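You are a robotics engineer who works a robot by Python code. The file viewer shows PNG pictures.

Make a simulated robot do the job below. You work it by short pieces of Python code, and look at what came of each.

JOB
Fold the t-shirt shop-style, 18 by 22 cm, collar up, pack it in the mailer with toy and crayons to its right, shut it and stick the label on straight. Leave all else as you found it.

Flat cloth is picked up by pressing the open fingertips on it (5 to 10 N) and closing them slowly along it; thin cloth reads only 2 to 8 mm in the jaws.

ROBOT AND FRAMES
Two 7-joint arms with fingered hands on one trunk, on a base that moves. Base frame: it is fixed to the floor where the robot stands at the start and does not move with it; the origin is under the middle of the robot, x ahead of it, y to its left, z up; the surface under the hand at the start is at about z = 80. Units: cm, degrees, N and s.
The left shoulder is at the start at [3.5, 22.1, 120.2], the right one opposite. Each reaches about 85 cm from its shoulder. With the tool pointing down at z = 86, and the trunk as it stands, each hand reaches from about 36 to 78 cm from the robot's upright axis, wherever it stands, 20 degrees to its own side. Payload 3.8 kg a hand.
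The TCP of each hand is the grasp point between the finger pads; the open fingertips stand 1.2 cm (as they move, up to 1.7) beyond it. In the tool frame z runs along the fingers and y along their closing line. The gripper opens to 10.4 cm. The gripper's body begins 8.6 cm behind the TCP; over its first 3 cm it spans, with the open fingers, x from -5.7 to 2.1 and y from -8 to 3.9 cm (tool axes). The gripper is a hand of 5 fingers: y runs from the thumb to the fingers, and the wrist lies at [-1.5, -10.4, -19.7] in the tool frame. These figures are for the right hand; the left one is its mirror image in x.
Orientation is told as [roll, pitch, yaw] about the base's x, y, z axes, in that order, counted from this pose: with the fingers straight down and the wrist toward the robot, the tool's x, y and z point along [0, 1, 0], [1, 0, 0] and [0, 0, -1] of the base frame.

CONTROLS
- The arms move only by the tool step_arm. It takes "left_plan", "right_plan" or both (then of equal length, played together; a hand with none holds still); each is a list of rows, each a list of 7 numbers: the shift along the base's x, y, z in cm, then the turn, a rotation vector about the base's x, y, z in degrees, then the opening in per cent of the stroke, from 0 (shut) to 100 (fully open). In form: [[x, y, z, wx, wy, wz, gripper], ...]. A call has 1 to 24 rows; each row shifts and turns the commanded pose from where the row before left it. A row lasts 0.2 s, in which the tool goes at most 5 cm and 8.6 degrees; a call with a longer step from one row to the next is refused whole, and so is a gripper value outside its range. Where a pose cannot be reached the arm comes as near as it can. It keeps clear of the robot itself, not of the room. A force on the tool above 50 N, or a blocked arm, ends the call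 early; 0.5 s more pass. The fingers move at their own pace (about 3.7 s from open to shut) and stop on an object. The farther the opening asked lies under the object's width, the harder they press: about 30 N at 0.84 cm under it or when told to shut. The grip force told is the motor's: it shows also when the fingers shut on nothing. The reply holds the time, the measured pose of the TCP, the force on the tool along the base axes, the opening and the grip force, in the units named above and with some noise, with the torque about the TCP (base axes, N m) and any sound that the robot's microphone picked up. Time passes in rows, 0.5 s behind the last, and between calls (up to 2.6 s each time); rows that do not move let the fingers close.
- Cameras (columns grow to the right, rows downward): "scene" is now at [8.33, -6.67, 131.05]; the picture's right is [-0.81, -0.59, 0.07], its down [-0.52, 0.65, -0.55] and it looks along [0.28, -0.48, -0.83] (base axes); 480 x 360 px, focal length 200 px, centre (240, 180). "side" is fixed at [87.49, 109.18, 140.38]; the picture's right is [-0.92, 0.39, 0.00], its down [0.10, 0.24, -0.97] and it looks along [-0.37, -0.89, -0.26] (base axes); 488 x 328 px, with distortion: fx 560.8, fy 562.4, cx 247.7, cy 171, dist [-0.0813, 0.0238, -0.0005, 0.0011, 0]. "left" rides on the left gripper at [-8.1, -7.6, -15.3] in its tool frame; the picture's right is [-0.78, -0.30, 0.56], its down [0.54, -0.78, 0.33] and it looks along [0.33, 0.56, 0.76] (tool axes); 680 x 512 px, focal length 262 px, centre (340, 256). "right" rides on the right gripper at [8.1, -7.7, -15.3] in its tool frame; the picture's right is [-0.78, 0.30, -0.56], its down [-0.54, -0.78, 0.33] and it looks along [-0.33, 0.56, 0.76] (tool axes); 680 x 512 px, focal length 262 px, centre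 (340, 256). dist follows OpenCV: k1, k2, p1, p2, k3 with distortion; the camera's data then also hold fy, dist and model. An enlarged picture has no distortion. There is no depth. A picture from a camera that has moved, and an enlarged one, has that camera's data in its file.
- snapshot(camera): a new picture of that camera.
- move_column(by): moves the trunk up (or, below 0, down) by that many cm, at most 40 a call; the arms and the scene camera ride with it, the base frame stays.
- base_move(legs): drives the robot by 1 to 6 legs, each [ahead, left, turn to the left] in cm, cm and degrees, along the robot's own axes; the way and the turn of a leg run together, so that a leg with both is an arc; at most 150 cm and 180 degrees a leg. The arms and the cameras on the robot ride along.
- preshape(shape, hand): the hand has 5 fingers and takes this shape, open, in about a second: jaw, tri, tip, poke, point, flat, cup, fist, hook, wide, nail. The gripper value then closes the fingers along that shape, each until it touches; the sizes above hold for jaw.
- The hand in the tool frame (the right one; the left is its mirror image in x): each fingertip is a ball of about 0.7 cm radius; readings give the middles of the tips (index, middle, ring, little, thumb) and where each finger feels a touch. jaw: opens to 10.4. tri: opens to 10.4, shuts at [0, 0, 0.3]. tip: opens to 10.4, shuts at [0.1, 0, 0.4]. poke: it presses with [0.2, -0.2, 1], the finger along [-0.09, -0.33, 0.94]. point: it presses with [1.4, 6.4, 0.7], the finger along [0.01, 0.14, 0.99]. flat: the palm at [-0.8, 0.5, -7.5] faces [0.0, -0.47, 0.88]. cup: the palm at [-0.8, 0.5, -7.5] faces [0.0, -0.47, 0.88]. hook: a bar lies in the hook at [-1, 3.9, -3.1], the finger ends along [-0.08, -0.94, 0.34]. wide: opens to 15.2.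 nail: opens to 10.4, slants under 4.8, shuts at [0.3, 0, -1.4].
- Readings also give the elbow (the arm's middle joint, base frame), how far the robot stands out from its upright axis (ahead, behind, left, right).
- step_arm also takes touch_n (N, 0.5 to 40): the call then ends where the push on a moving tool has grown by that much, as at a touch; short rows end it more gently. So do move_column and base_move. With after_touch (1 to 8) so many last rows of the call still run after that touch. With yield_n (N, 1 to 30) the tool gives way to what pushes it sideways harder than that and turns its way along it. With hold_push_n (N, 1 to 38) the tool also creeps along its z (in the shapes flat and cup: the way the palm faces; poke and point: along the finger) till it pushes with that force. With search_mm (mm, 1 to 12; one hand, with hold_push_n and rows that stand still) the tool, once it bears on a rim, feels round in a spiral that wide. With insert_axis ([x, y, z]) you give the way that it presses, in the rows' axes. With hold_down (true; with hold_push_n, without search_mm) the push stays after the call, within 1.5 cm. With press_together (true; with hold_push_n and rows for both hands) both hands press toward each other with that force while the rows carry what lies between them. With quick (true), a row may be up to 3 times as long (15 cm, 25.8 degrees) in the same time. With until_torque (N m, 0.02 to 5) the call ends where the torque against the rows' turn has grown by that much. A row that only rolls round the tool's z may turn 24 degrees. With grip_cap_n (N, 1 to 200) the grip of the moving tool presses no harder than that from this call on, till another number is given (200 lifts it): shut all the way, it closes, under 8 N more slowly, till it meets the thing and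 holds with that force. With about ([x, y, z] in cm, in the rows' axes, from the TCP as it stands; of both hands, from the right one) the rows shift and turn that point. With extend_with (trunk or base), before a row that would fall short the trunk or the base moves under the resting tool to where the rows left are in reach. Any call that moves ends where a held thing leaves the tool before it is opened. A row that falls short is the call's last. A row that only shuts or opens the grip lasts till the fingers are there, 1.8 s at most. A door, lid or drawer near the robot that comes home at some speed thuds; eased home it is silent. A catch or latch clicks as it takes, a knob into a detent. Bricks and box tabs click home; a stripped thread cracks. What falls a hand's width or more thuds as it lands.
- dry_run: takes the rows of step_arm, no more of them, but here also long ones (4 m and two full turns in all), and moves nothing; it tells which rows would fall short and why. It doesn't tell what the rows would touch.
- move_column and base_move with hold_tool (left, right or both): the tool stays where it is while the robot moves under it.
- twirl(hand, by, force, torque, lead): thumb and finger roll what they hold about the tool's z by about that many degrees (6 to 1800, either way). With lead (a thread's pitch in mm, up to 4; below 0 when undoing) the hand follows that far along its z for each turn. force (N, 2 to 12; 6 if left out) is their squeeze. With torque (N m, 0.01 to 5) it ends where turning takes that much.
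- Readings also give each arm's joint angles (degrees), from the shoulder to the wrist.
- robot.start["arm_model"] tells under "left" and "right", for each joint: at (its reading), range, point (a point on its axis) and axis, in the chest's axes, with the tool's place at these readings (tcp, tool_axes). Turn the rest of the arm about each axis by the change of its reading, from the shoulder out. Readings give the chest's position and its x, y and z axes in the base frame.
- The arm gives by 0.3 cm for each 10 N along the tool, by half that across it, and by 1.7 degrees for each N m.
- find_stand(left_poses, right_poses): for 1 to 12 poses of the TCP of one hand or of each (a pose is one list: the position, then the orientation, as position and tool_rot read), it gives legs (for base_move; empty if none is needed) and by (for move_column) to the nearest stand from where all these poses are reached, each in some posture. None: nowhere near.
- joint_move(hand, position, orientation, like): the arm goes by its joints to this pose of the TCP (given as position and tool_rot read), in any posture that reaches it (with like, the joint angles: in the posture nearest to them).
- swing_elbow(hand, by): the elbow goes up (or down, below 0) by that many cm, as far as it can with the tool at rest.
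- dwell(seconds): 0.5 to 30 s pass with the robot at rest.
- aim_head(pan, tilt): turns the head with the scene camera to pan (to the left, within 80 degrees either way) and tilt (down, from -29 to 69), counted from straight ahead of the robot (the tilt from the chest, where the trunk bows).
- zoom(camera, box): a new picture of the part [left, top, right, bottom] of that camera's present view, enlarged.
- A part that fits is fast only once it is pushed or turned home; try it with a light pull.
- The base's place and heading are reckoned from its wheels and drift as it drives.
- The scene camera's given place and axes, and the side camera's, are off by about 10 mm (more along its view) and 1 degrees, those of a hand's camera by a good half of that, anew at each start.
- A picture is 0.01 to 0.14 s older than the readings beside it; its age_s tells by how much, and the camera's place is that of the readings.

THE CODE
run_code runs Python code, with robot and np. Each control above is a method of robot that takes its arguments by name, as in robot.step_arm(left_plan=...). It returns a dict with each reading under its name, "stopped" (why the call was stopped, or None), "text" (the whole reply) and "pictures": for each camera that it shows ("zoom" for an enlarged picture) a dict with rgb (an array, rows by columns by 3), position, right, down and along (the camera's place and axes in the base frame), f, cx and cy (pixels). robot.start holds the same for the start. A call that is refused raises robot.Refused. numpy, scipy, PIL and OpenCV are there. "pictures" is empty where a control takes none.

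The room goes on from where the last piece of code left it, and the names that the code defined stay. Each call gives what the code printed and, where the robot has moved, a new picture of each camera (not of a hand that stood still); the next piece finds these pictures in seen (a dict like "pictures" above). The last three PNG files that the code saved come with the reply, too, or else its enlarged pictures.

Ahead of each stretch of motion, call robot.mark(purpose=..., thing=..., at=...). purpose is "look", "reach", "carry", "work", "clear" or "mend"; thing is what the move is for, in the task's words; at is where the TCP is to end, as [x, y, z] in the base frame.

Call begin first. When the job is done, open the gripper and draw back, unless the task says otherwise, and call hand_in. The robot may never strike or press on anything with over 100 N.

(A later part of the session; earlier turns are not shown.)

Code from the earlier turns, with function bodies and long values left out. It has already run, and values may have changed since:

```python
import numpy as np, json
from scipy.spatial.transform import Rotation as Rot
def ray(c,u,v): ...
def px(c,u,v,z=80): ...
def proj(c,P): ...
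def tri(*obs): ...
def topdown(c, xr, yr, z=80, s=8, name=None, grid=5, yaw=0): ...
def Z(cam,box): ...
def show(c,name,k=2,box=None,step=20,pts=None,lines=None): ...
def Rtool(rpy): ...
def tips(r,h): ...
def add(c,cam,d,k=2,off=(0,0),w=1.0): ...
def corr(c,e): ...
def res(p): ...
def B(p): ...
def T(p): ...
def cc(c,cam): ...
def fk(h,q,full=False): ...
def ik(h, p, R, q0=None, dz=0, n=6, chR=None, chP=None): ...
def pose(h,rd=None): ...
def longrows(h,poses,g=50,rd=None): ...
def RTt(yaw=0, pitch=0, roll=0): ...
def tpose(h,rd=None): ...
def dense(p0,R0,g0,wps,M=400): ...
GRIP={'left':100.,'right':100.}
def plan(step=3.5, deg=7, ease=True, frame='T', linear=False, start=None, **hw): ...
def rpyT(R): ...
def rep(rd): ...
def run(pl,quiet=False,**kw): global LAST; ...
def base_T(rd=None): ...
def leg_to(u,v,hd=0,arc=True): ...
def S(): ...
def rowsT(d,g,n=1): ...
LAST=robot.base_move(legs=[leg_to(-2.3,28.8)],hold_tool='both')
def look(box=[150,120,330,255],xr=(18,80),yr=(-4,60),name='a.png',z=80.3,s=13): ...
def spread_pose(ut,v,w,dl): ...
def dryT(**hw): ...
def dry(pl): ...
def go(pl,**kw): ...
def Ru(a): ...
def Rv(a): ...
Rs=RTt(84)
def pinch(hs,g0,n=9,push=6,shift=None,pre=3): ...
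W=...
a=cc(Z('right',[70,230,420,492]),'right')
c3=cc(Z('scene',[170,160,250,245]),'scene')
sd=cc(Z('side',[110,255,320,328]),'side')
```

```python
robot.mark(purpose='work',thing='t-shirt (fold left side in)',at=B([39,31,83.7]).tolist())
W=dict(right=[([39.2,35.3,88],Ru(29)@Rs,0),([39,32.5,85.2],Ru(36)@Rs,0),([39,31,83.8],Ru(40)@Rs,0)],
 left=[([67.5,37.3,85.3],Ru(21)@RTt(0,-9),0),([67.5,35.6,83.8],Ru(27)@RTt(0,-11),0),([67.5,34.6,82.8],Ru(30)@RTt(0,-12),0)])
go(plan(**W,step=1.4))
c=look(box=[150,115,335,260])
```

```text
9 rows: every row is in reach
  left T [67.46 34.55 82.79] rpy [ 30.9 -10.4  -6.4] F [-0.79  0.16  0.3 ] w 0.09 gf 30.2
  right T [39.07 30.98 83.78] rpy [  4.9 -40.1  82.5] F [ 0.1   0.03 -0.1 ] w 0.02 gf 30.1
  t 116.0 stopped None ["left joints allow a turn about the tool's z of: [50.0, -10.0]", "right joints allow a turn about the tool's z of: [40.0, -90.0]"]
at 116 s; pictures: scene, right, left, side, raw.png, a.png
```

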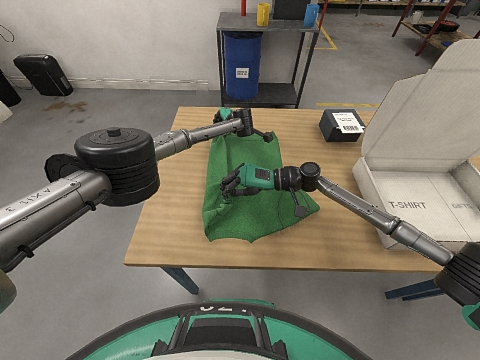

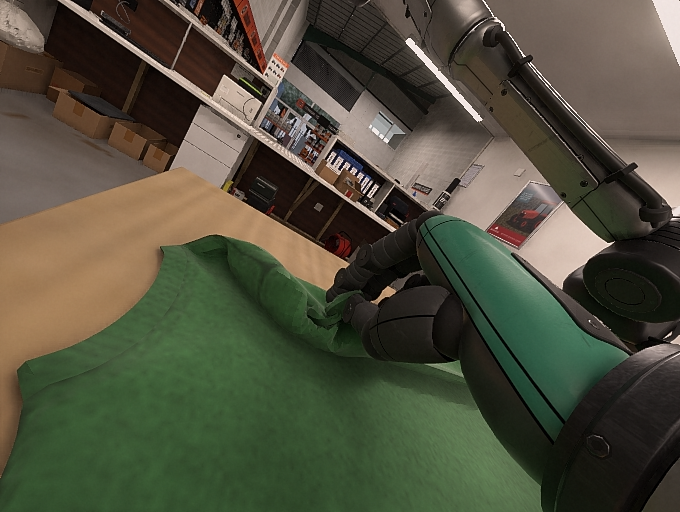

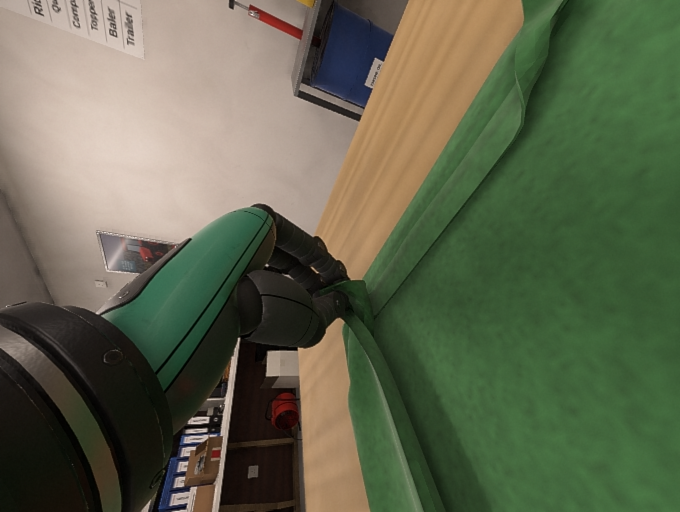

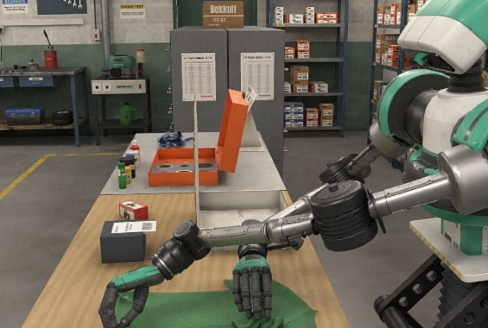

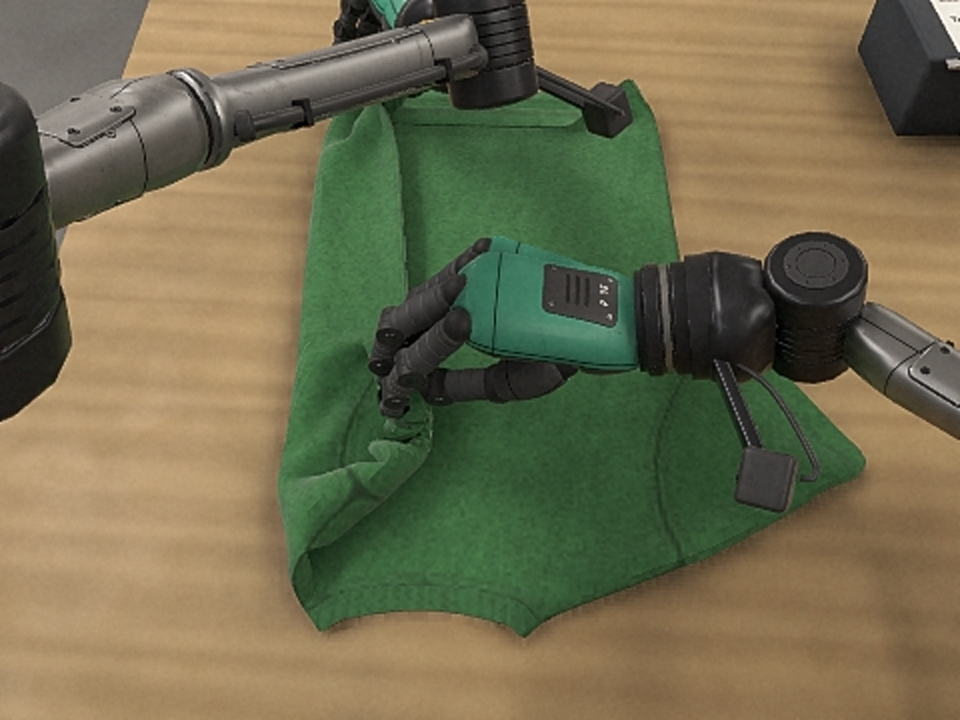

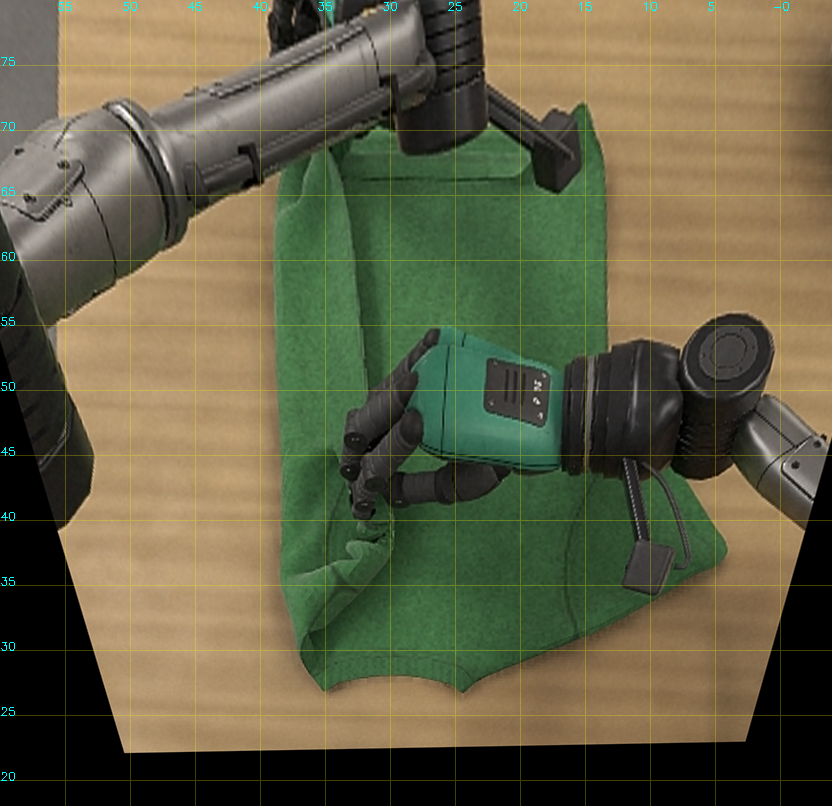

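```python
robot.mark(purpose='clear',thing='t-shirt left side',at=B([39,26,89]).tolist())
L=rowsT([0,-.5,-.5],0)+rowsT([0,-.3,-.2],8)+rowsT([0.2,0,0],16)+rowsT([0.3,0,0],24)+rowsT([0.3,0,0],30)+rowsT([0.2,-.3,.4],34)+rowsT([0,-.6,1.2],36)
Rr_=rowsT([0,-.1,-.2],0)+rowsT([0,0,0],8)+rowsT([0,0.1,0.15],16)+rowsT([0,0.1,0.2],24)+rowsT([0,0,0.3],30)+rowsT([0,-.4,.5],34)+rowsT([0,-1,1.2],36)
st_={'left':tpose('left'),'right':tpose('right')}
st_={'left':(st_['left'][0]+T(np.array(L)[:,:3].sum(0)),st_['left'][1]),'right':(st_['right'][0]+T(np.array(Rr_)[:,:3].sum(0)),st_['right'][1])}
GRIP.update(left=36,right=36)
p2=plan(start=st_,ease=False,left=[([66,34,88],Ru(18)@RTt(0,-8),36),([60,39,92],RTt(-15),36)],right=[([39,27,89],Ru(28)@Rs,36),([40,22,91],Ru(10)@Rs,36)],step=2.5)
go(dict(left_plan=L+p2['left_plan'],right_plan=Rr_+p2['right_plan']))
c=look(box=[150,115,335,260])
```

```text
13 rows: left hand would fall short: row 6 (row 6: the arm is stretched; short by 0.5 cm and 0.0 degrees; another posture of the arm reaches the last pose; with extend_with the robot looks for a place from which the rows are in reach)
Traceback (most recent call last):
  File "code54", line 9, in <module>
    go(dict(left_plan=L+p2['left_plan'],right_plan=Rr_+p2['right_plan']))
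    ~~^^^^^^^^^^^^^^^^^^^^^^^^^^^^^^^^^^^^^^^^^^^^^^^^^^^^^^^^^^^^^^^^^^^
  File "code40", line 16, in go
    assert dry(pl),'not run'
           ~~~^^^^
AssertionError: not run
at 116 s; pictures: scene, side
```

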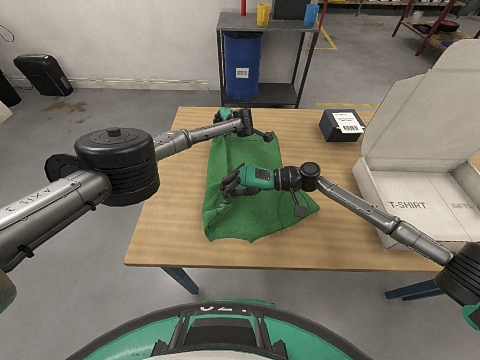

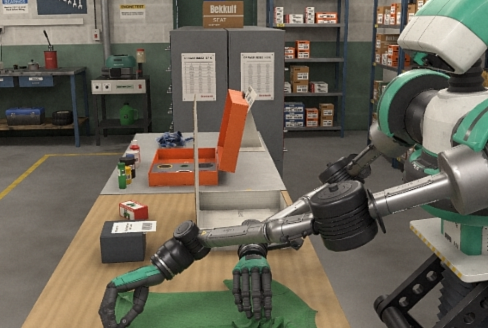

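```python
GRIP.update(left=0,right=0)
def chain(first,**hw):
    # first: hand -> rows ; then waypoints from where those rows end
    st_={}
    for h,rows in first.items():
        p,R=tpose(h)
        for x in rows:
            p=p+T(x[:3]);R=Rot.from_rotvec(np.radians(T(x[3:6]))).as_matrix()@R
        st_[h]=(p,R)
    keep=dict(GRIP);GRIP.update({h:rows[-1][6] for h,rows in first.items()})
    kw={k:hw.pop(k) for k in list(hw) if k not in('left','right')}
    p2=plan(start=st_,**hw,**kw);GRIP.update(keep)
    return {h+'_plan':list(first[h])+p2[h+'_plan'] for h in first}
L=rowsT([0,-.5,-.5],0)+rowsT([0,-.2,-.2],8)+rowsT([0,0,0],16)+rowsT([0,0,0],22)+rowsT([0,0,0.1],27)+rowsT([0,-.2,.5],30)+rowsT([0,-.5,1.3],32)
pl=chain(dict(left=L,right=Rr_),left=[([66,34.5,88],Ru(18)@RTt(0,-8),34),([60,40,92],RTt(-15),36)],right=[([39,27,89],Ru(28)@Rs,36),([40,22,91],Ru(10)@Rs,36)],step=2.5)
go(pl)
c=look(box=[150,115,335,260])
```

```text
14 rows: every row is in reach
  left T [60.06 40.04 92.05] rpy [  0.   -0.3 -14.8] F [ 0.06  0.13 -0.6 ] w 3.54 gf 0.2
  right T [39.96 21.89 91.02] rpy [ 1.1 -9.6 83.9] F [-0.03  0.1  -0.4 ] w 3.76 gf 0.0
  t 119.3 stopped None ["left joints allow a turn about the tool's z of: [80.0, -100.0]", "right joints allow a turn about the tool's z of: [180.0, -150.0]"]
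at 119 s; pictures: scene, right, left, side, raw.png, a.png
```

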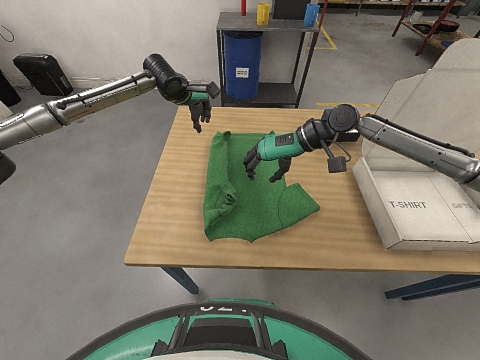

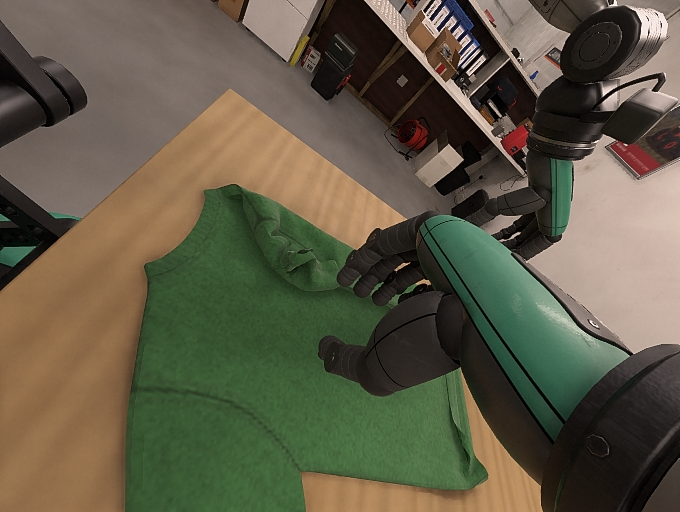

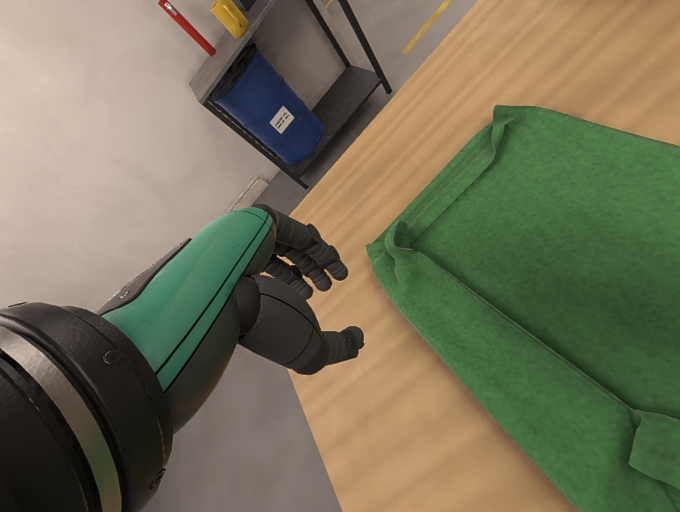

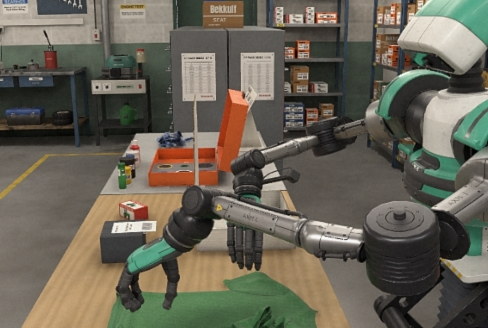

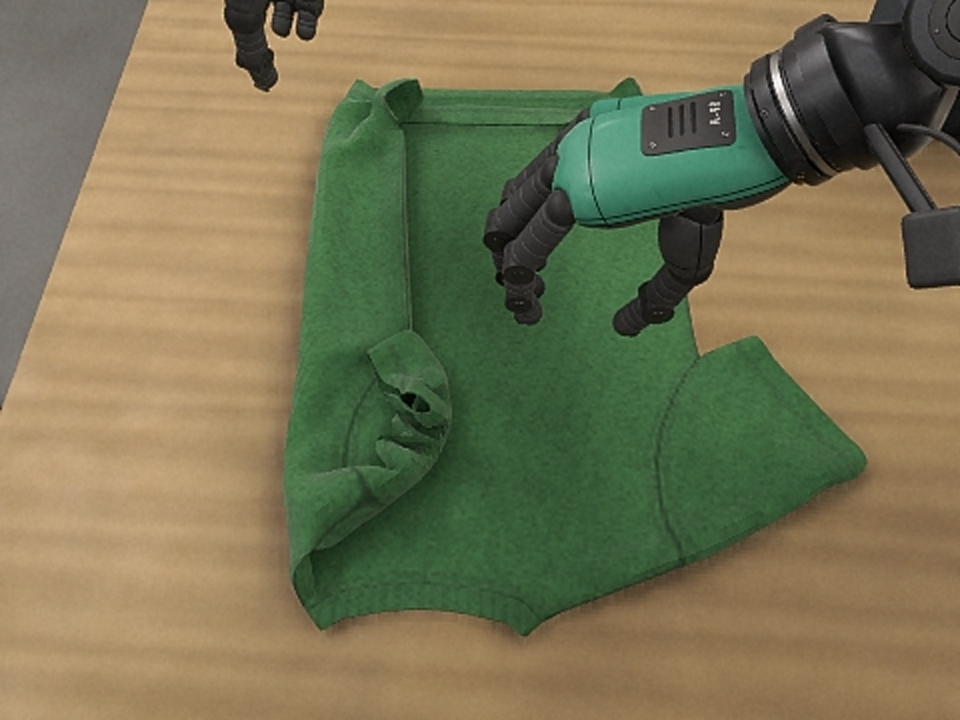

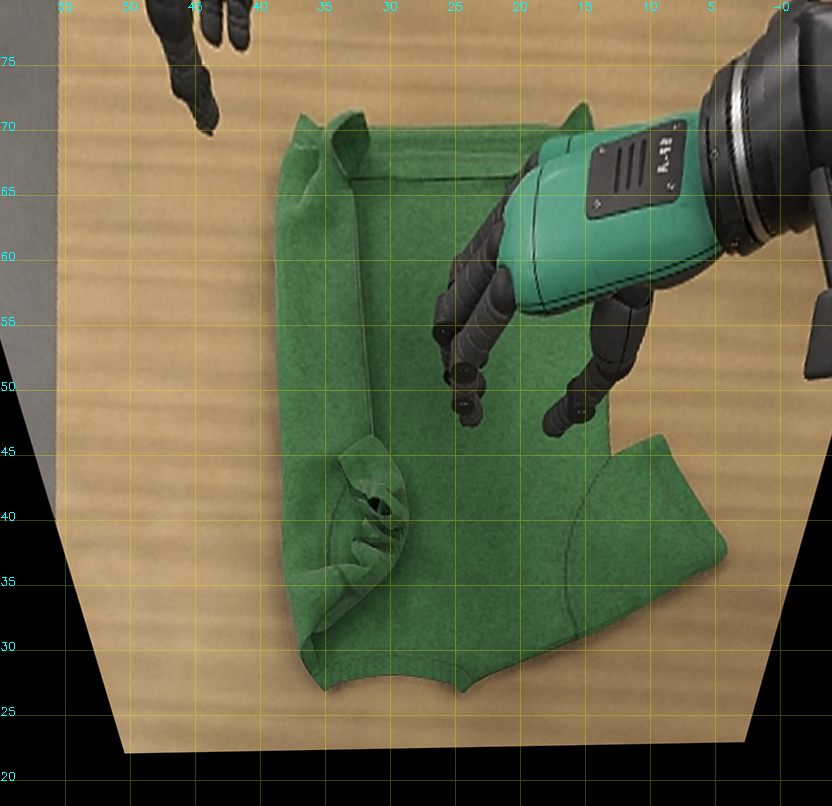

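```python
s_=S();a=cc(Z('right',[230,190,370,295]),'right');show(a,'a.png',k=1.5)
c3=cc(Z('scene',[200,175,256,217]),'scene');show(c3,'b.png')
sd=cc(Z('side',[222,285,302,328]),'side');show(sd,'c.png')
```

```text
at 119 s; pictures: a.png, b.png, c.png
```

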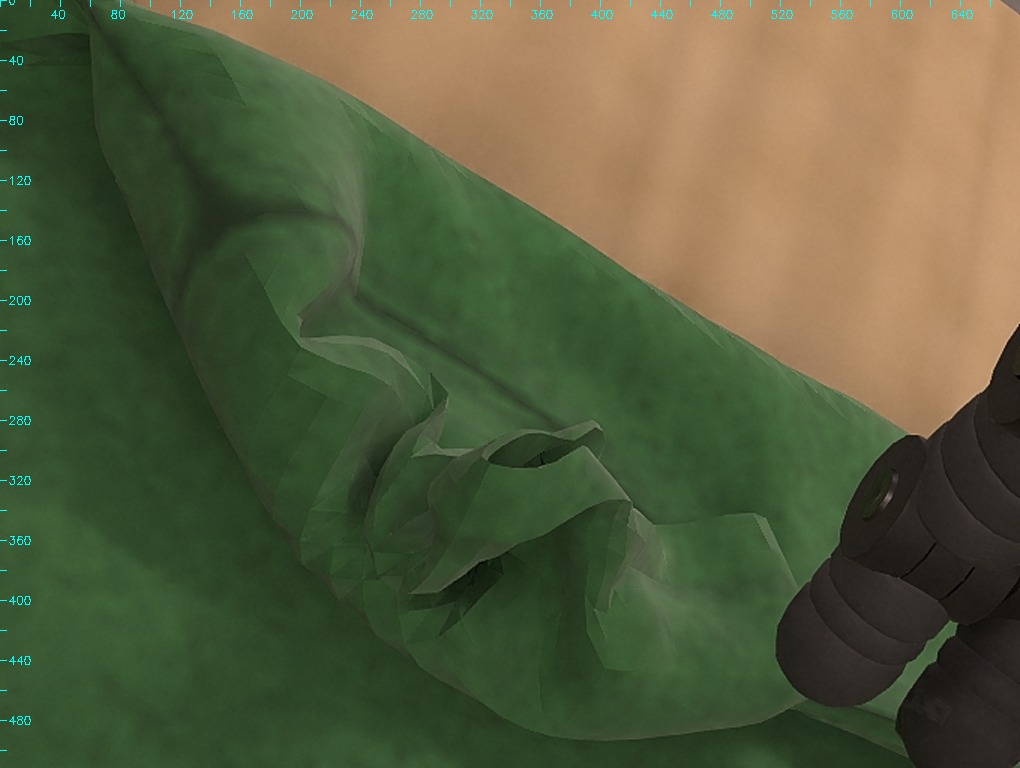

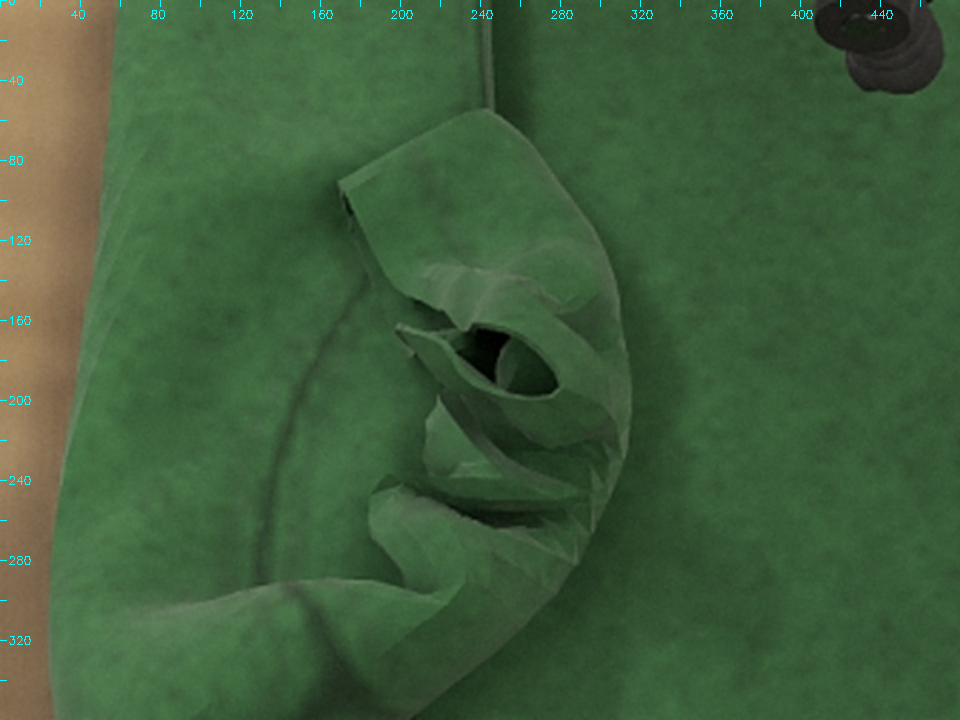

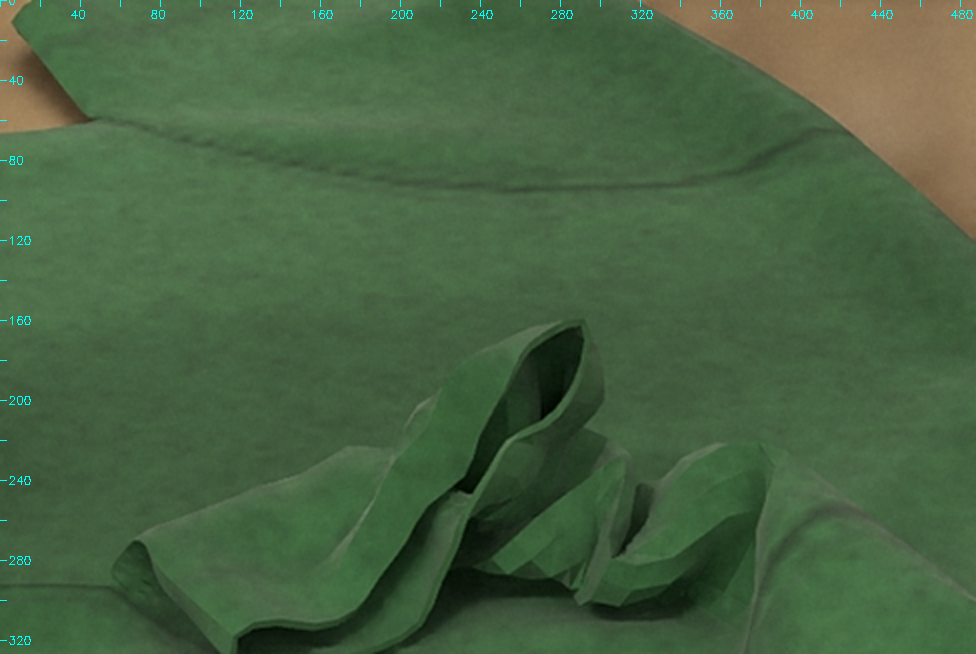

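```python
for n,o in dict(tip=((a,485/1.5,457/1.5),(c3,560/2,390/2),(sd,583/2,322/2)),other=((a,600/1.5,425/1.5),(c3,398/2,325/2),(sd,465/2,492/2)),lowc=((a,760/1.5,515/1.5),(c3,340/2,182/2),(sd,235/2,635/2)),cr1=((a,432/1.5,375/1.5),(c3,385/2,478/2),(sd,583/2,603/2)),cr2=((a,412/1.5,592/1.5),(c3,580/2,492/2)),upper=((a,585/1.5,448/1.5),(c3,470/2,325/2),(sd,500/2,372/2)),seam=((a,355/1.5,295/1.5),(c3,265/2,582/2))).items():
    p,e=tri(*o);print(n,T(p),e)
```

```text
tip [37.69 29.68 84.7 ] [0.07, 0.08, 0.05]
other [39.83 32.5  83.29] [0.09, 0.09, 0.07]
lowc [43.72 33.88 81.78] [0.07, 0.09, 0.09]
cr1 [37.76 32.92 81.6 ] [0.43, 0.32, 0.3]
cr2 [38.11 29.43 81.27] [0.28, 0.28]
upper [39.15 31.05 84.47] [0.06, 0.12, 0.08]
seam [36.04 34.49 81.09] [0.04, 0.04]
at 119 s; pictures: none, as the robot has not moved
```

```python
robot.mark(purpose='mend',thing='t-shirt left sleeve (draw it out flat)',at=B([38.6,30.7,83.3]).tolist())
Rc=RTt(113);Rp=RTt(-80)
pl=plan(right=[([39.5,26.5,90],Ru(5)@RTt(100),36),([38.6,30.5,86.5],Rc,36),([38.6,30.7,83.3],Rc,36)],left=[([52,43,91],RTt(-45),25),([44,44.5,88.5],RTt(-72),15),([40.5,44,86.5],Rp,14)],step=2.2,deg=6.5)
n=7
pl['right_plan']+=[[0,0,0,0,0,0,float(g)] for g in np.linspace(36,0,n+1)[1:]]+[[0]*7];pl['left_plan']+=[[0,0,0,0,0,0,14]]*(n+1)
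go(pl)
print(LAST['right_fingertips'])
s_=S();a=cc(Z('right',[250,240,430,375]),'right');show(a,'a.png',k=1.5)
sd=cc(Z('side',[222,275,302,328]),'side');show(sd,'c.png')
```

```text
20 rows: every row is in reach
  left T [40.44 43.98 86.43] rpy [ -0.1   0.2 -80.1] F [-0.16 -0.16 -0.2 ] w 1.55 gf 0.1
  right T [38.56 30.78 83.26] rpy [  0.2  -0.1 113.2] F [-0.32  0.   -0.3 ] w 0.58 gf 30.1
  t 124.5 stopped None ["left joints allow a turn about the tool's z of: [150.0, -180.0]", "right joints allow a turn about the tool's z of: [150.0, -130.0]"]
[[0.58, 1.36, 0.49], [-1.12, 0.71, 0.23], [-2.73, 0.59, 0.04], [-4.23, 0.82, -1.19], [0.35, 0.4, -0.37]]
at 126 s; pictures: scene, right, left, side, a.png, c.png
```

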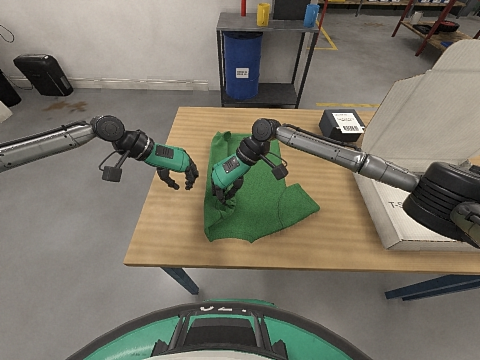

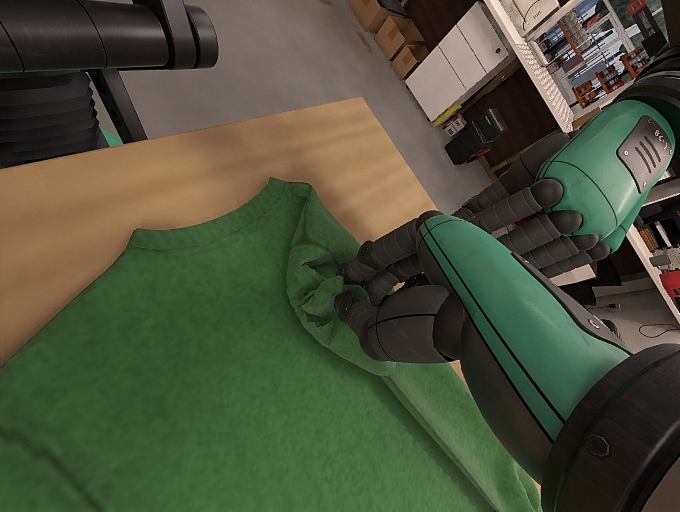

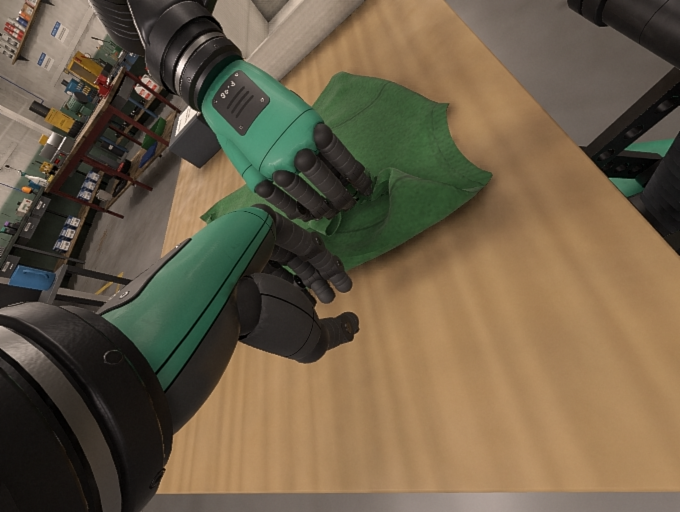

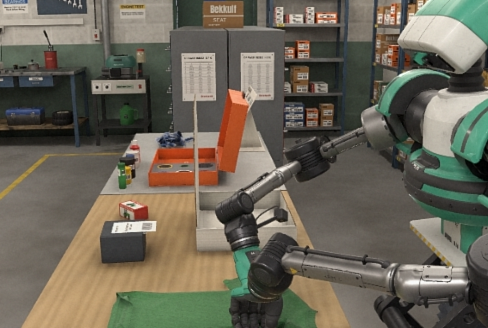

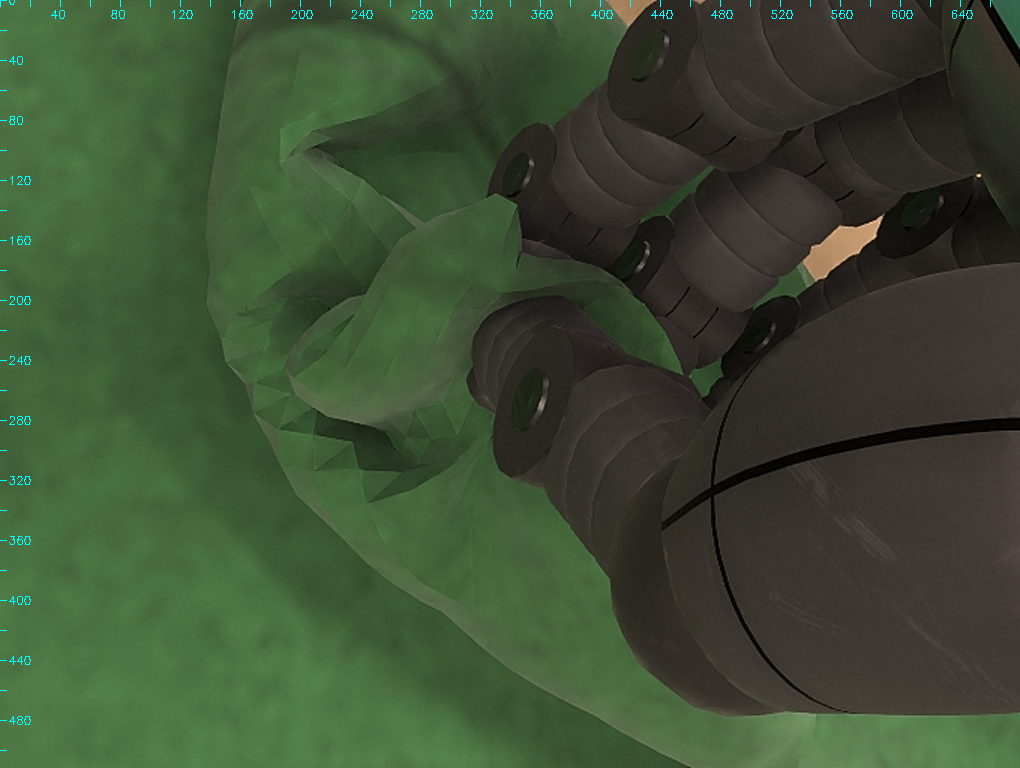

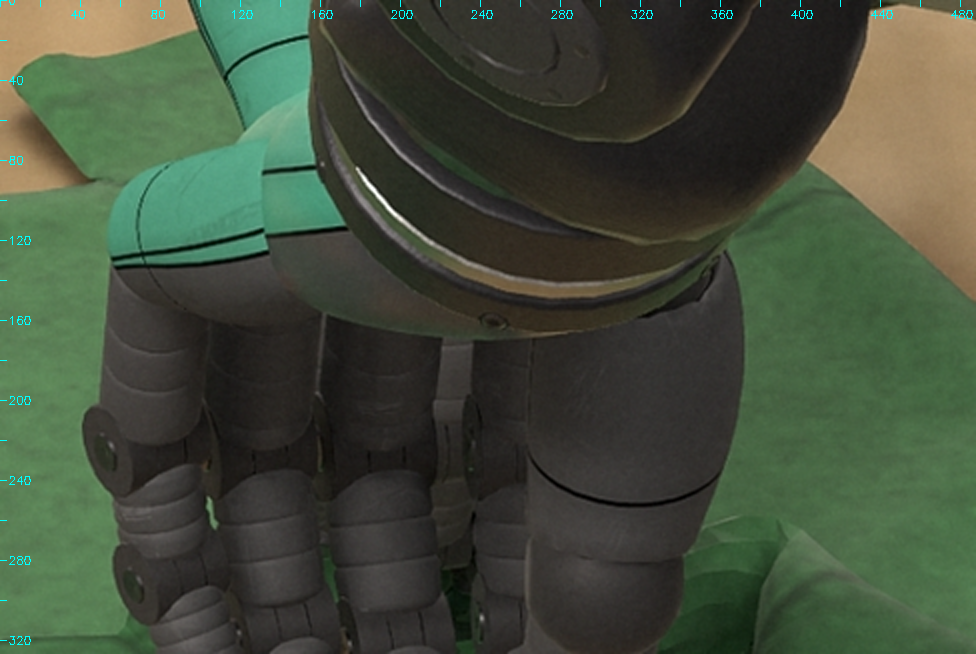

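```python
robot.mark(purpose='mend',thing='t-shirt left sleeve (draw it out flat)',at=B([38.8,25.5,84]).tolist())
go(plan(right=[([38.6,29.6,84.6],Ru(12)@RTt(108),0),([38.6,28.4,85.2],Ru(24)@RTt(103),0)],left=[([39.2,39.5,84.5],Rp,14),([38.7,37.7,81.55],Rp,14)],step=1.6,deg=5))
run(dict(left_plan=rowsT([0,0,0],14,4)),hold_push_n=4,hold_down=True)
go(plan(right=[([38.7,26.6,84.6],Ru(33)@RTt(102),0),([38.8,25.3,84],Ru(38)@RTt(102),0)],step=.7,deg=4))
s_=S();c3=cc(Z('scene',[195,170,265,222]),'scene');show(c3,'b.png')
a=cc(Z('right',[180,200,430,387]),'right');show(a,'a.png',k=1.5)
```

```text
7 rows: every row is in reach
  left T [38.66 37.71 81.59] rpy [ -0.2   0.3 -80.1] F [-0.25  0.13  0.3 ] w 1.55 gf 0.1
  right T [38.64 28.36 85.23] rpy [ -5.7 -23.4 103.8] F [ 0.07  0.44 -0.5 ] w 0.05 gf 30.1
  t 129.2 stopped None ["left joints allow a turn about the tool's z of: [150.0, -130.0]", "right joints allow a turn about the tool's z of: [40.0, -130.0]"]
  left T [38.71 37.67 81.27] rpy [ -0.1   0.1 -80.1] F [-0.82  0.26  4.2 ] w 1.46 gf 0.1
  right T [38.6  28.38 85.22] rpy [ -5.6 -23.4 103.9] F [ 0.07  0.44 -0.5 ] w 0.05 gf 30.0
  t 130.8 stopped None ["left joints allow a turn about the tool's z of: [150.0, -130.0]"]
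6 rows: every row is in reach
  left T [38.71 37.67 81.3 ] rpy [  0.   -0.2 -80.2] F [-0.92  0.23  4.9 ] w 1.47 gf 0.1
  right T [38.8  25.31 83.98] rpy [ -9.1 -37.1 105. ] F [-0.09  0.6  -0.7 ] w 0.05 gf 30.1
  t 132.6 stopped None ["right joints allow a turn about the tool's z of: [60.0, -110.0]"]
at 133 s; pictures: scene, right, left, side, b.png, a.png
```

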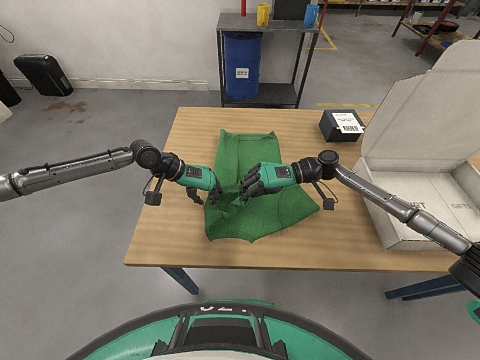

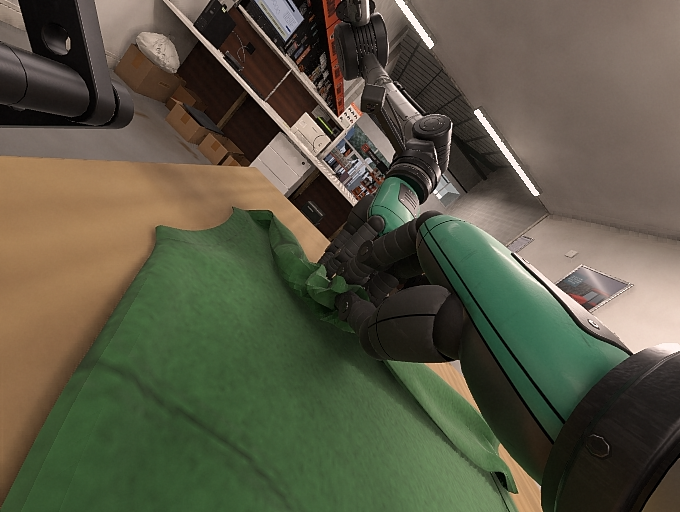

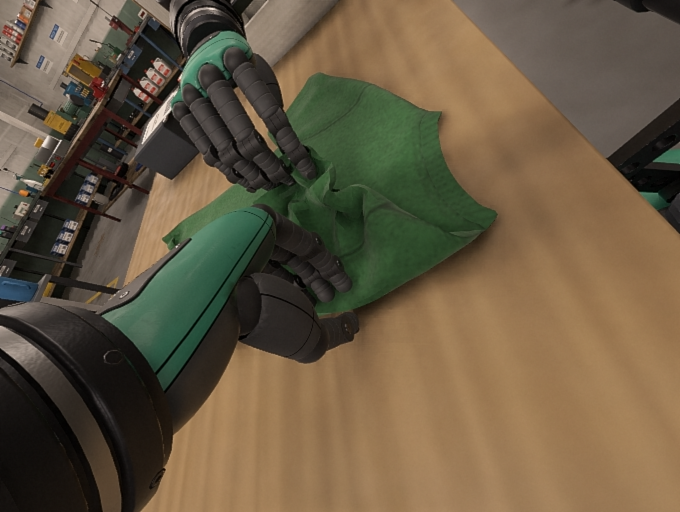

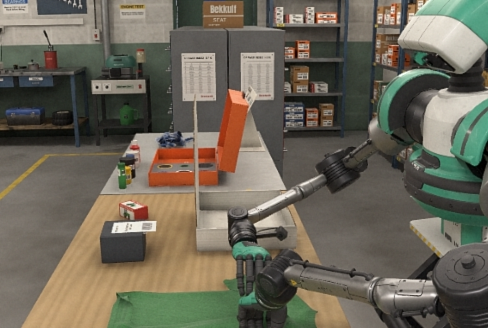

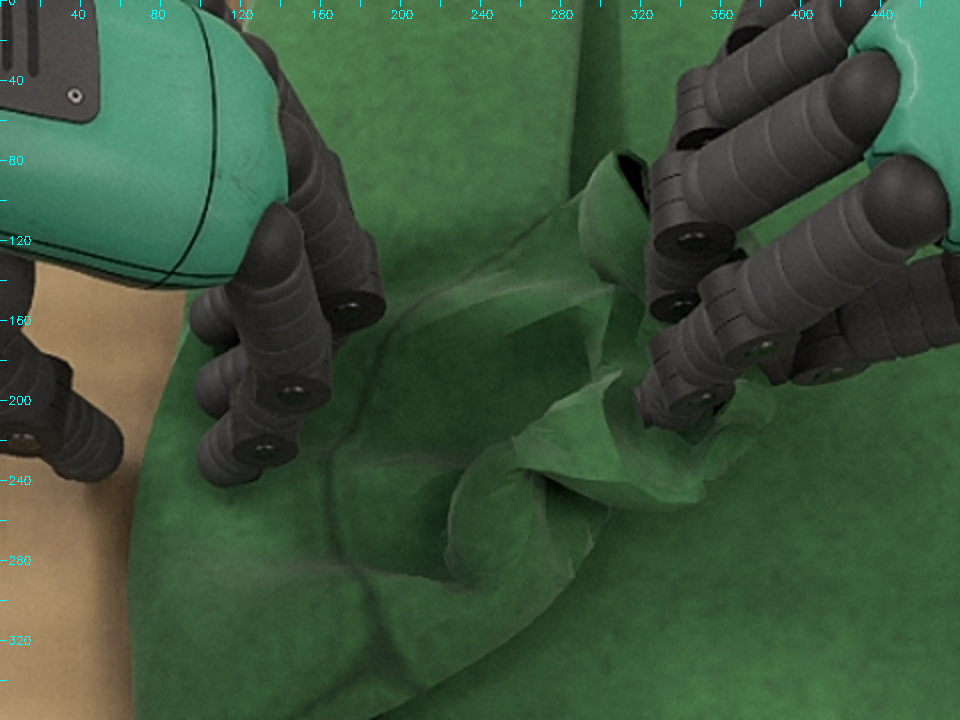

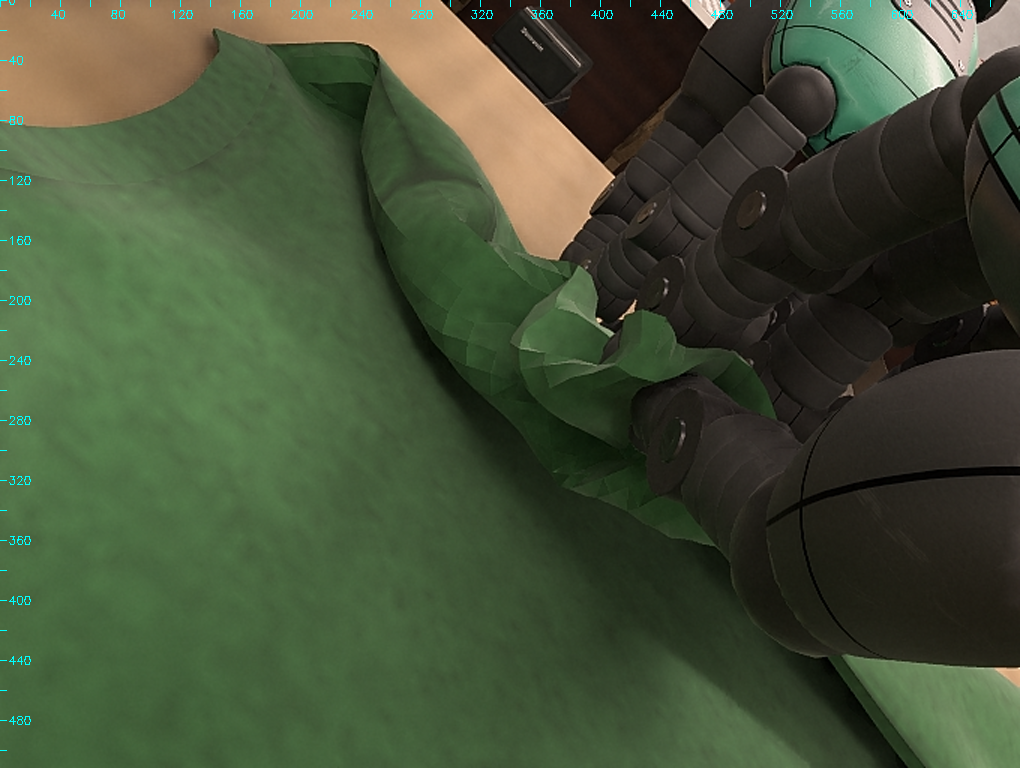

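```python
robot.mark(purpose='mend',thing='t-shirt left sleeve (draw it out flat)',at=B([39.6,23.2,83.4]).tolist())
go(plan(right=[([39.6,23.2,83.4],Ru(40)@RTt(104),0)],step=.45,deg=4))
s_=S();c3=cc(Z('scene',[195,170,265,222]),'scene');show(c3,'b.png')
a=cc(Z('left',[250,120,430,255]),'left');show(a,'a.png',k=1.5)
```

```text
7 rows: every row is in reach
  left T [38.75 37.6  81.29] rpy [  0.   -0.2 -80.1] F [-0.29 -1.04  3.7 ] w 1.6 gf 0.0
  right T [39.65 23.24 83.37] rpy [-11.6 -38.3 107.8] F [ 0.14  2.15 -1.2 ] w 0.0 gf 30.4
  t 135.2 stopped None ["right joints allow a turn about the tool's z of: [70.0, -100.0]"]
at 137 s; pictures: scene, right, side, b.png, a.png
```

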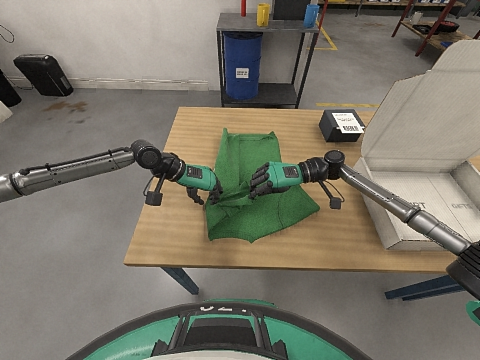

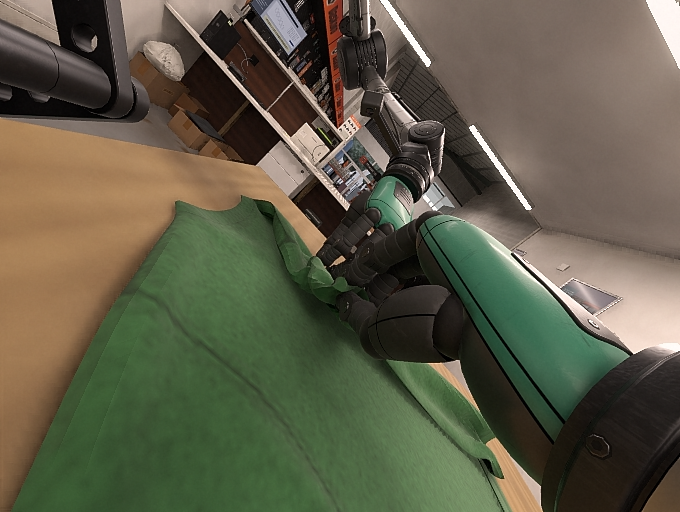

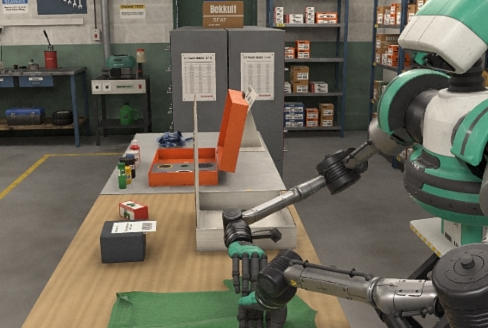

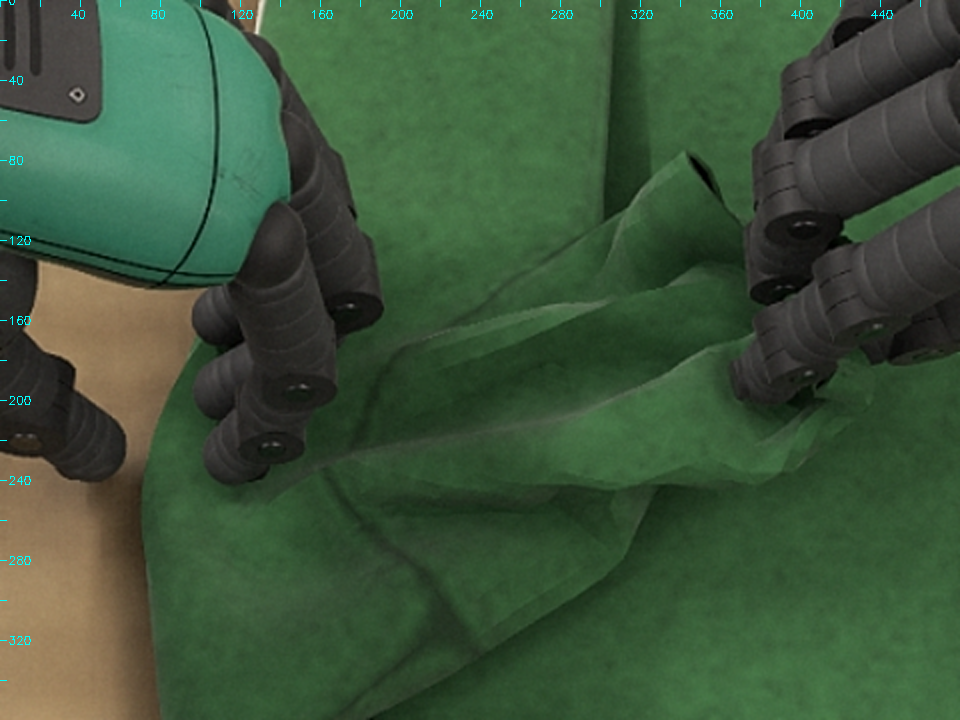

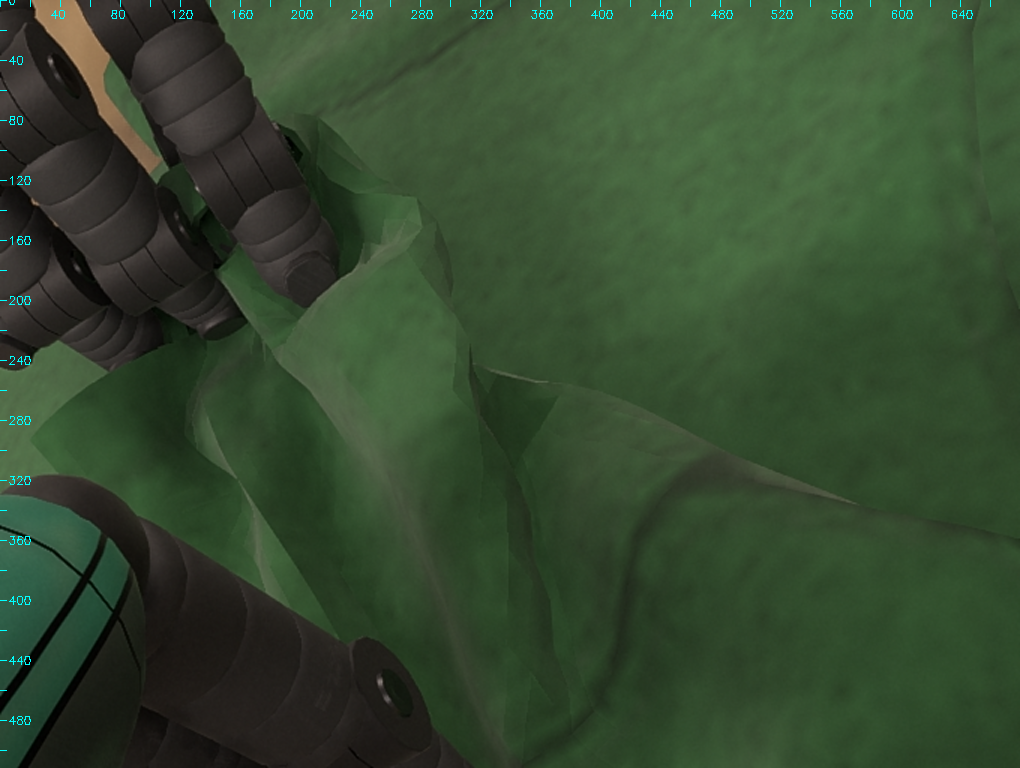

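```python
robot.mark(purpose='clear',thing='t-shirt left sleeve',at=B([56,12,90]).tolist())
Rr_=rowsT([0,.5,-.3],0)+rowsT([0,0,0],8)+rowsT([0,0.1,0.15],16)+rowsT([0,0.1,0.2],24)+rowsT([0,-.2,0.3],30)+rowsT([0,-.8,.4],32)+rowsT([0,-1.6,1.0],34)
L=rowsT([0,0,0],14,5)+rowsT([0,0,.6],14)+rowsT([0,0.2,1.4],16)
pl=chain(dict(left=L,right=Rr_),left=[([39,38.5,87],Rp,20),([39,40,90],RTt(-78),30)],right=[([44,17,88],Ru(25)@RTt(85),36),([57,9,90],RTt(35),40)],step=3,deg=7.5)
go(pl)
c=look(box=[150,115,335,260])
```

```text
19 rows: every row is in reach
  left T [38.95 40.1  89.72] rpy [  0.2   0.5 -78.1] F [-0.35  0.1  -0.3 ] w 3.09 gf 0.0
  right T [57.01  8.93 90.09] rpy [ 0.1 -0.3 35. ] F [ 0.06 -0.19 -0.6 ] w 3.98 gf 0.0
  t 142.8 stopped None ["left joints allow a turn about the tool's z of: [160.0, -170.0]", "right joints allow a turn about the tool's z of: [160.0, -70.0]"]
at 143 s; pictures: scene, right, left, side, raw.png, a.png
```

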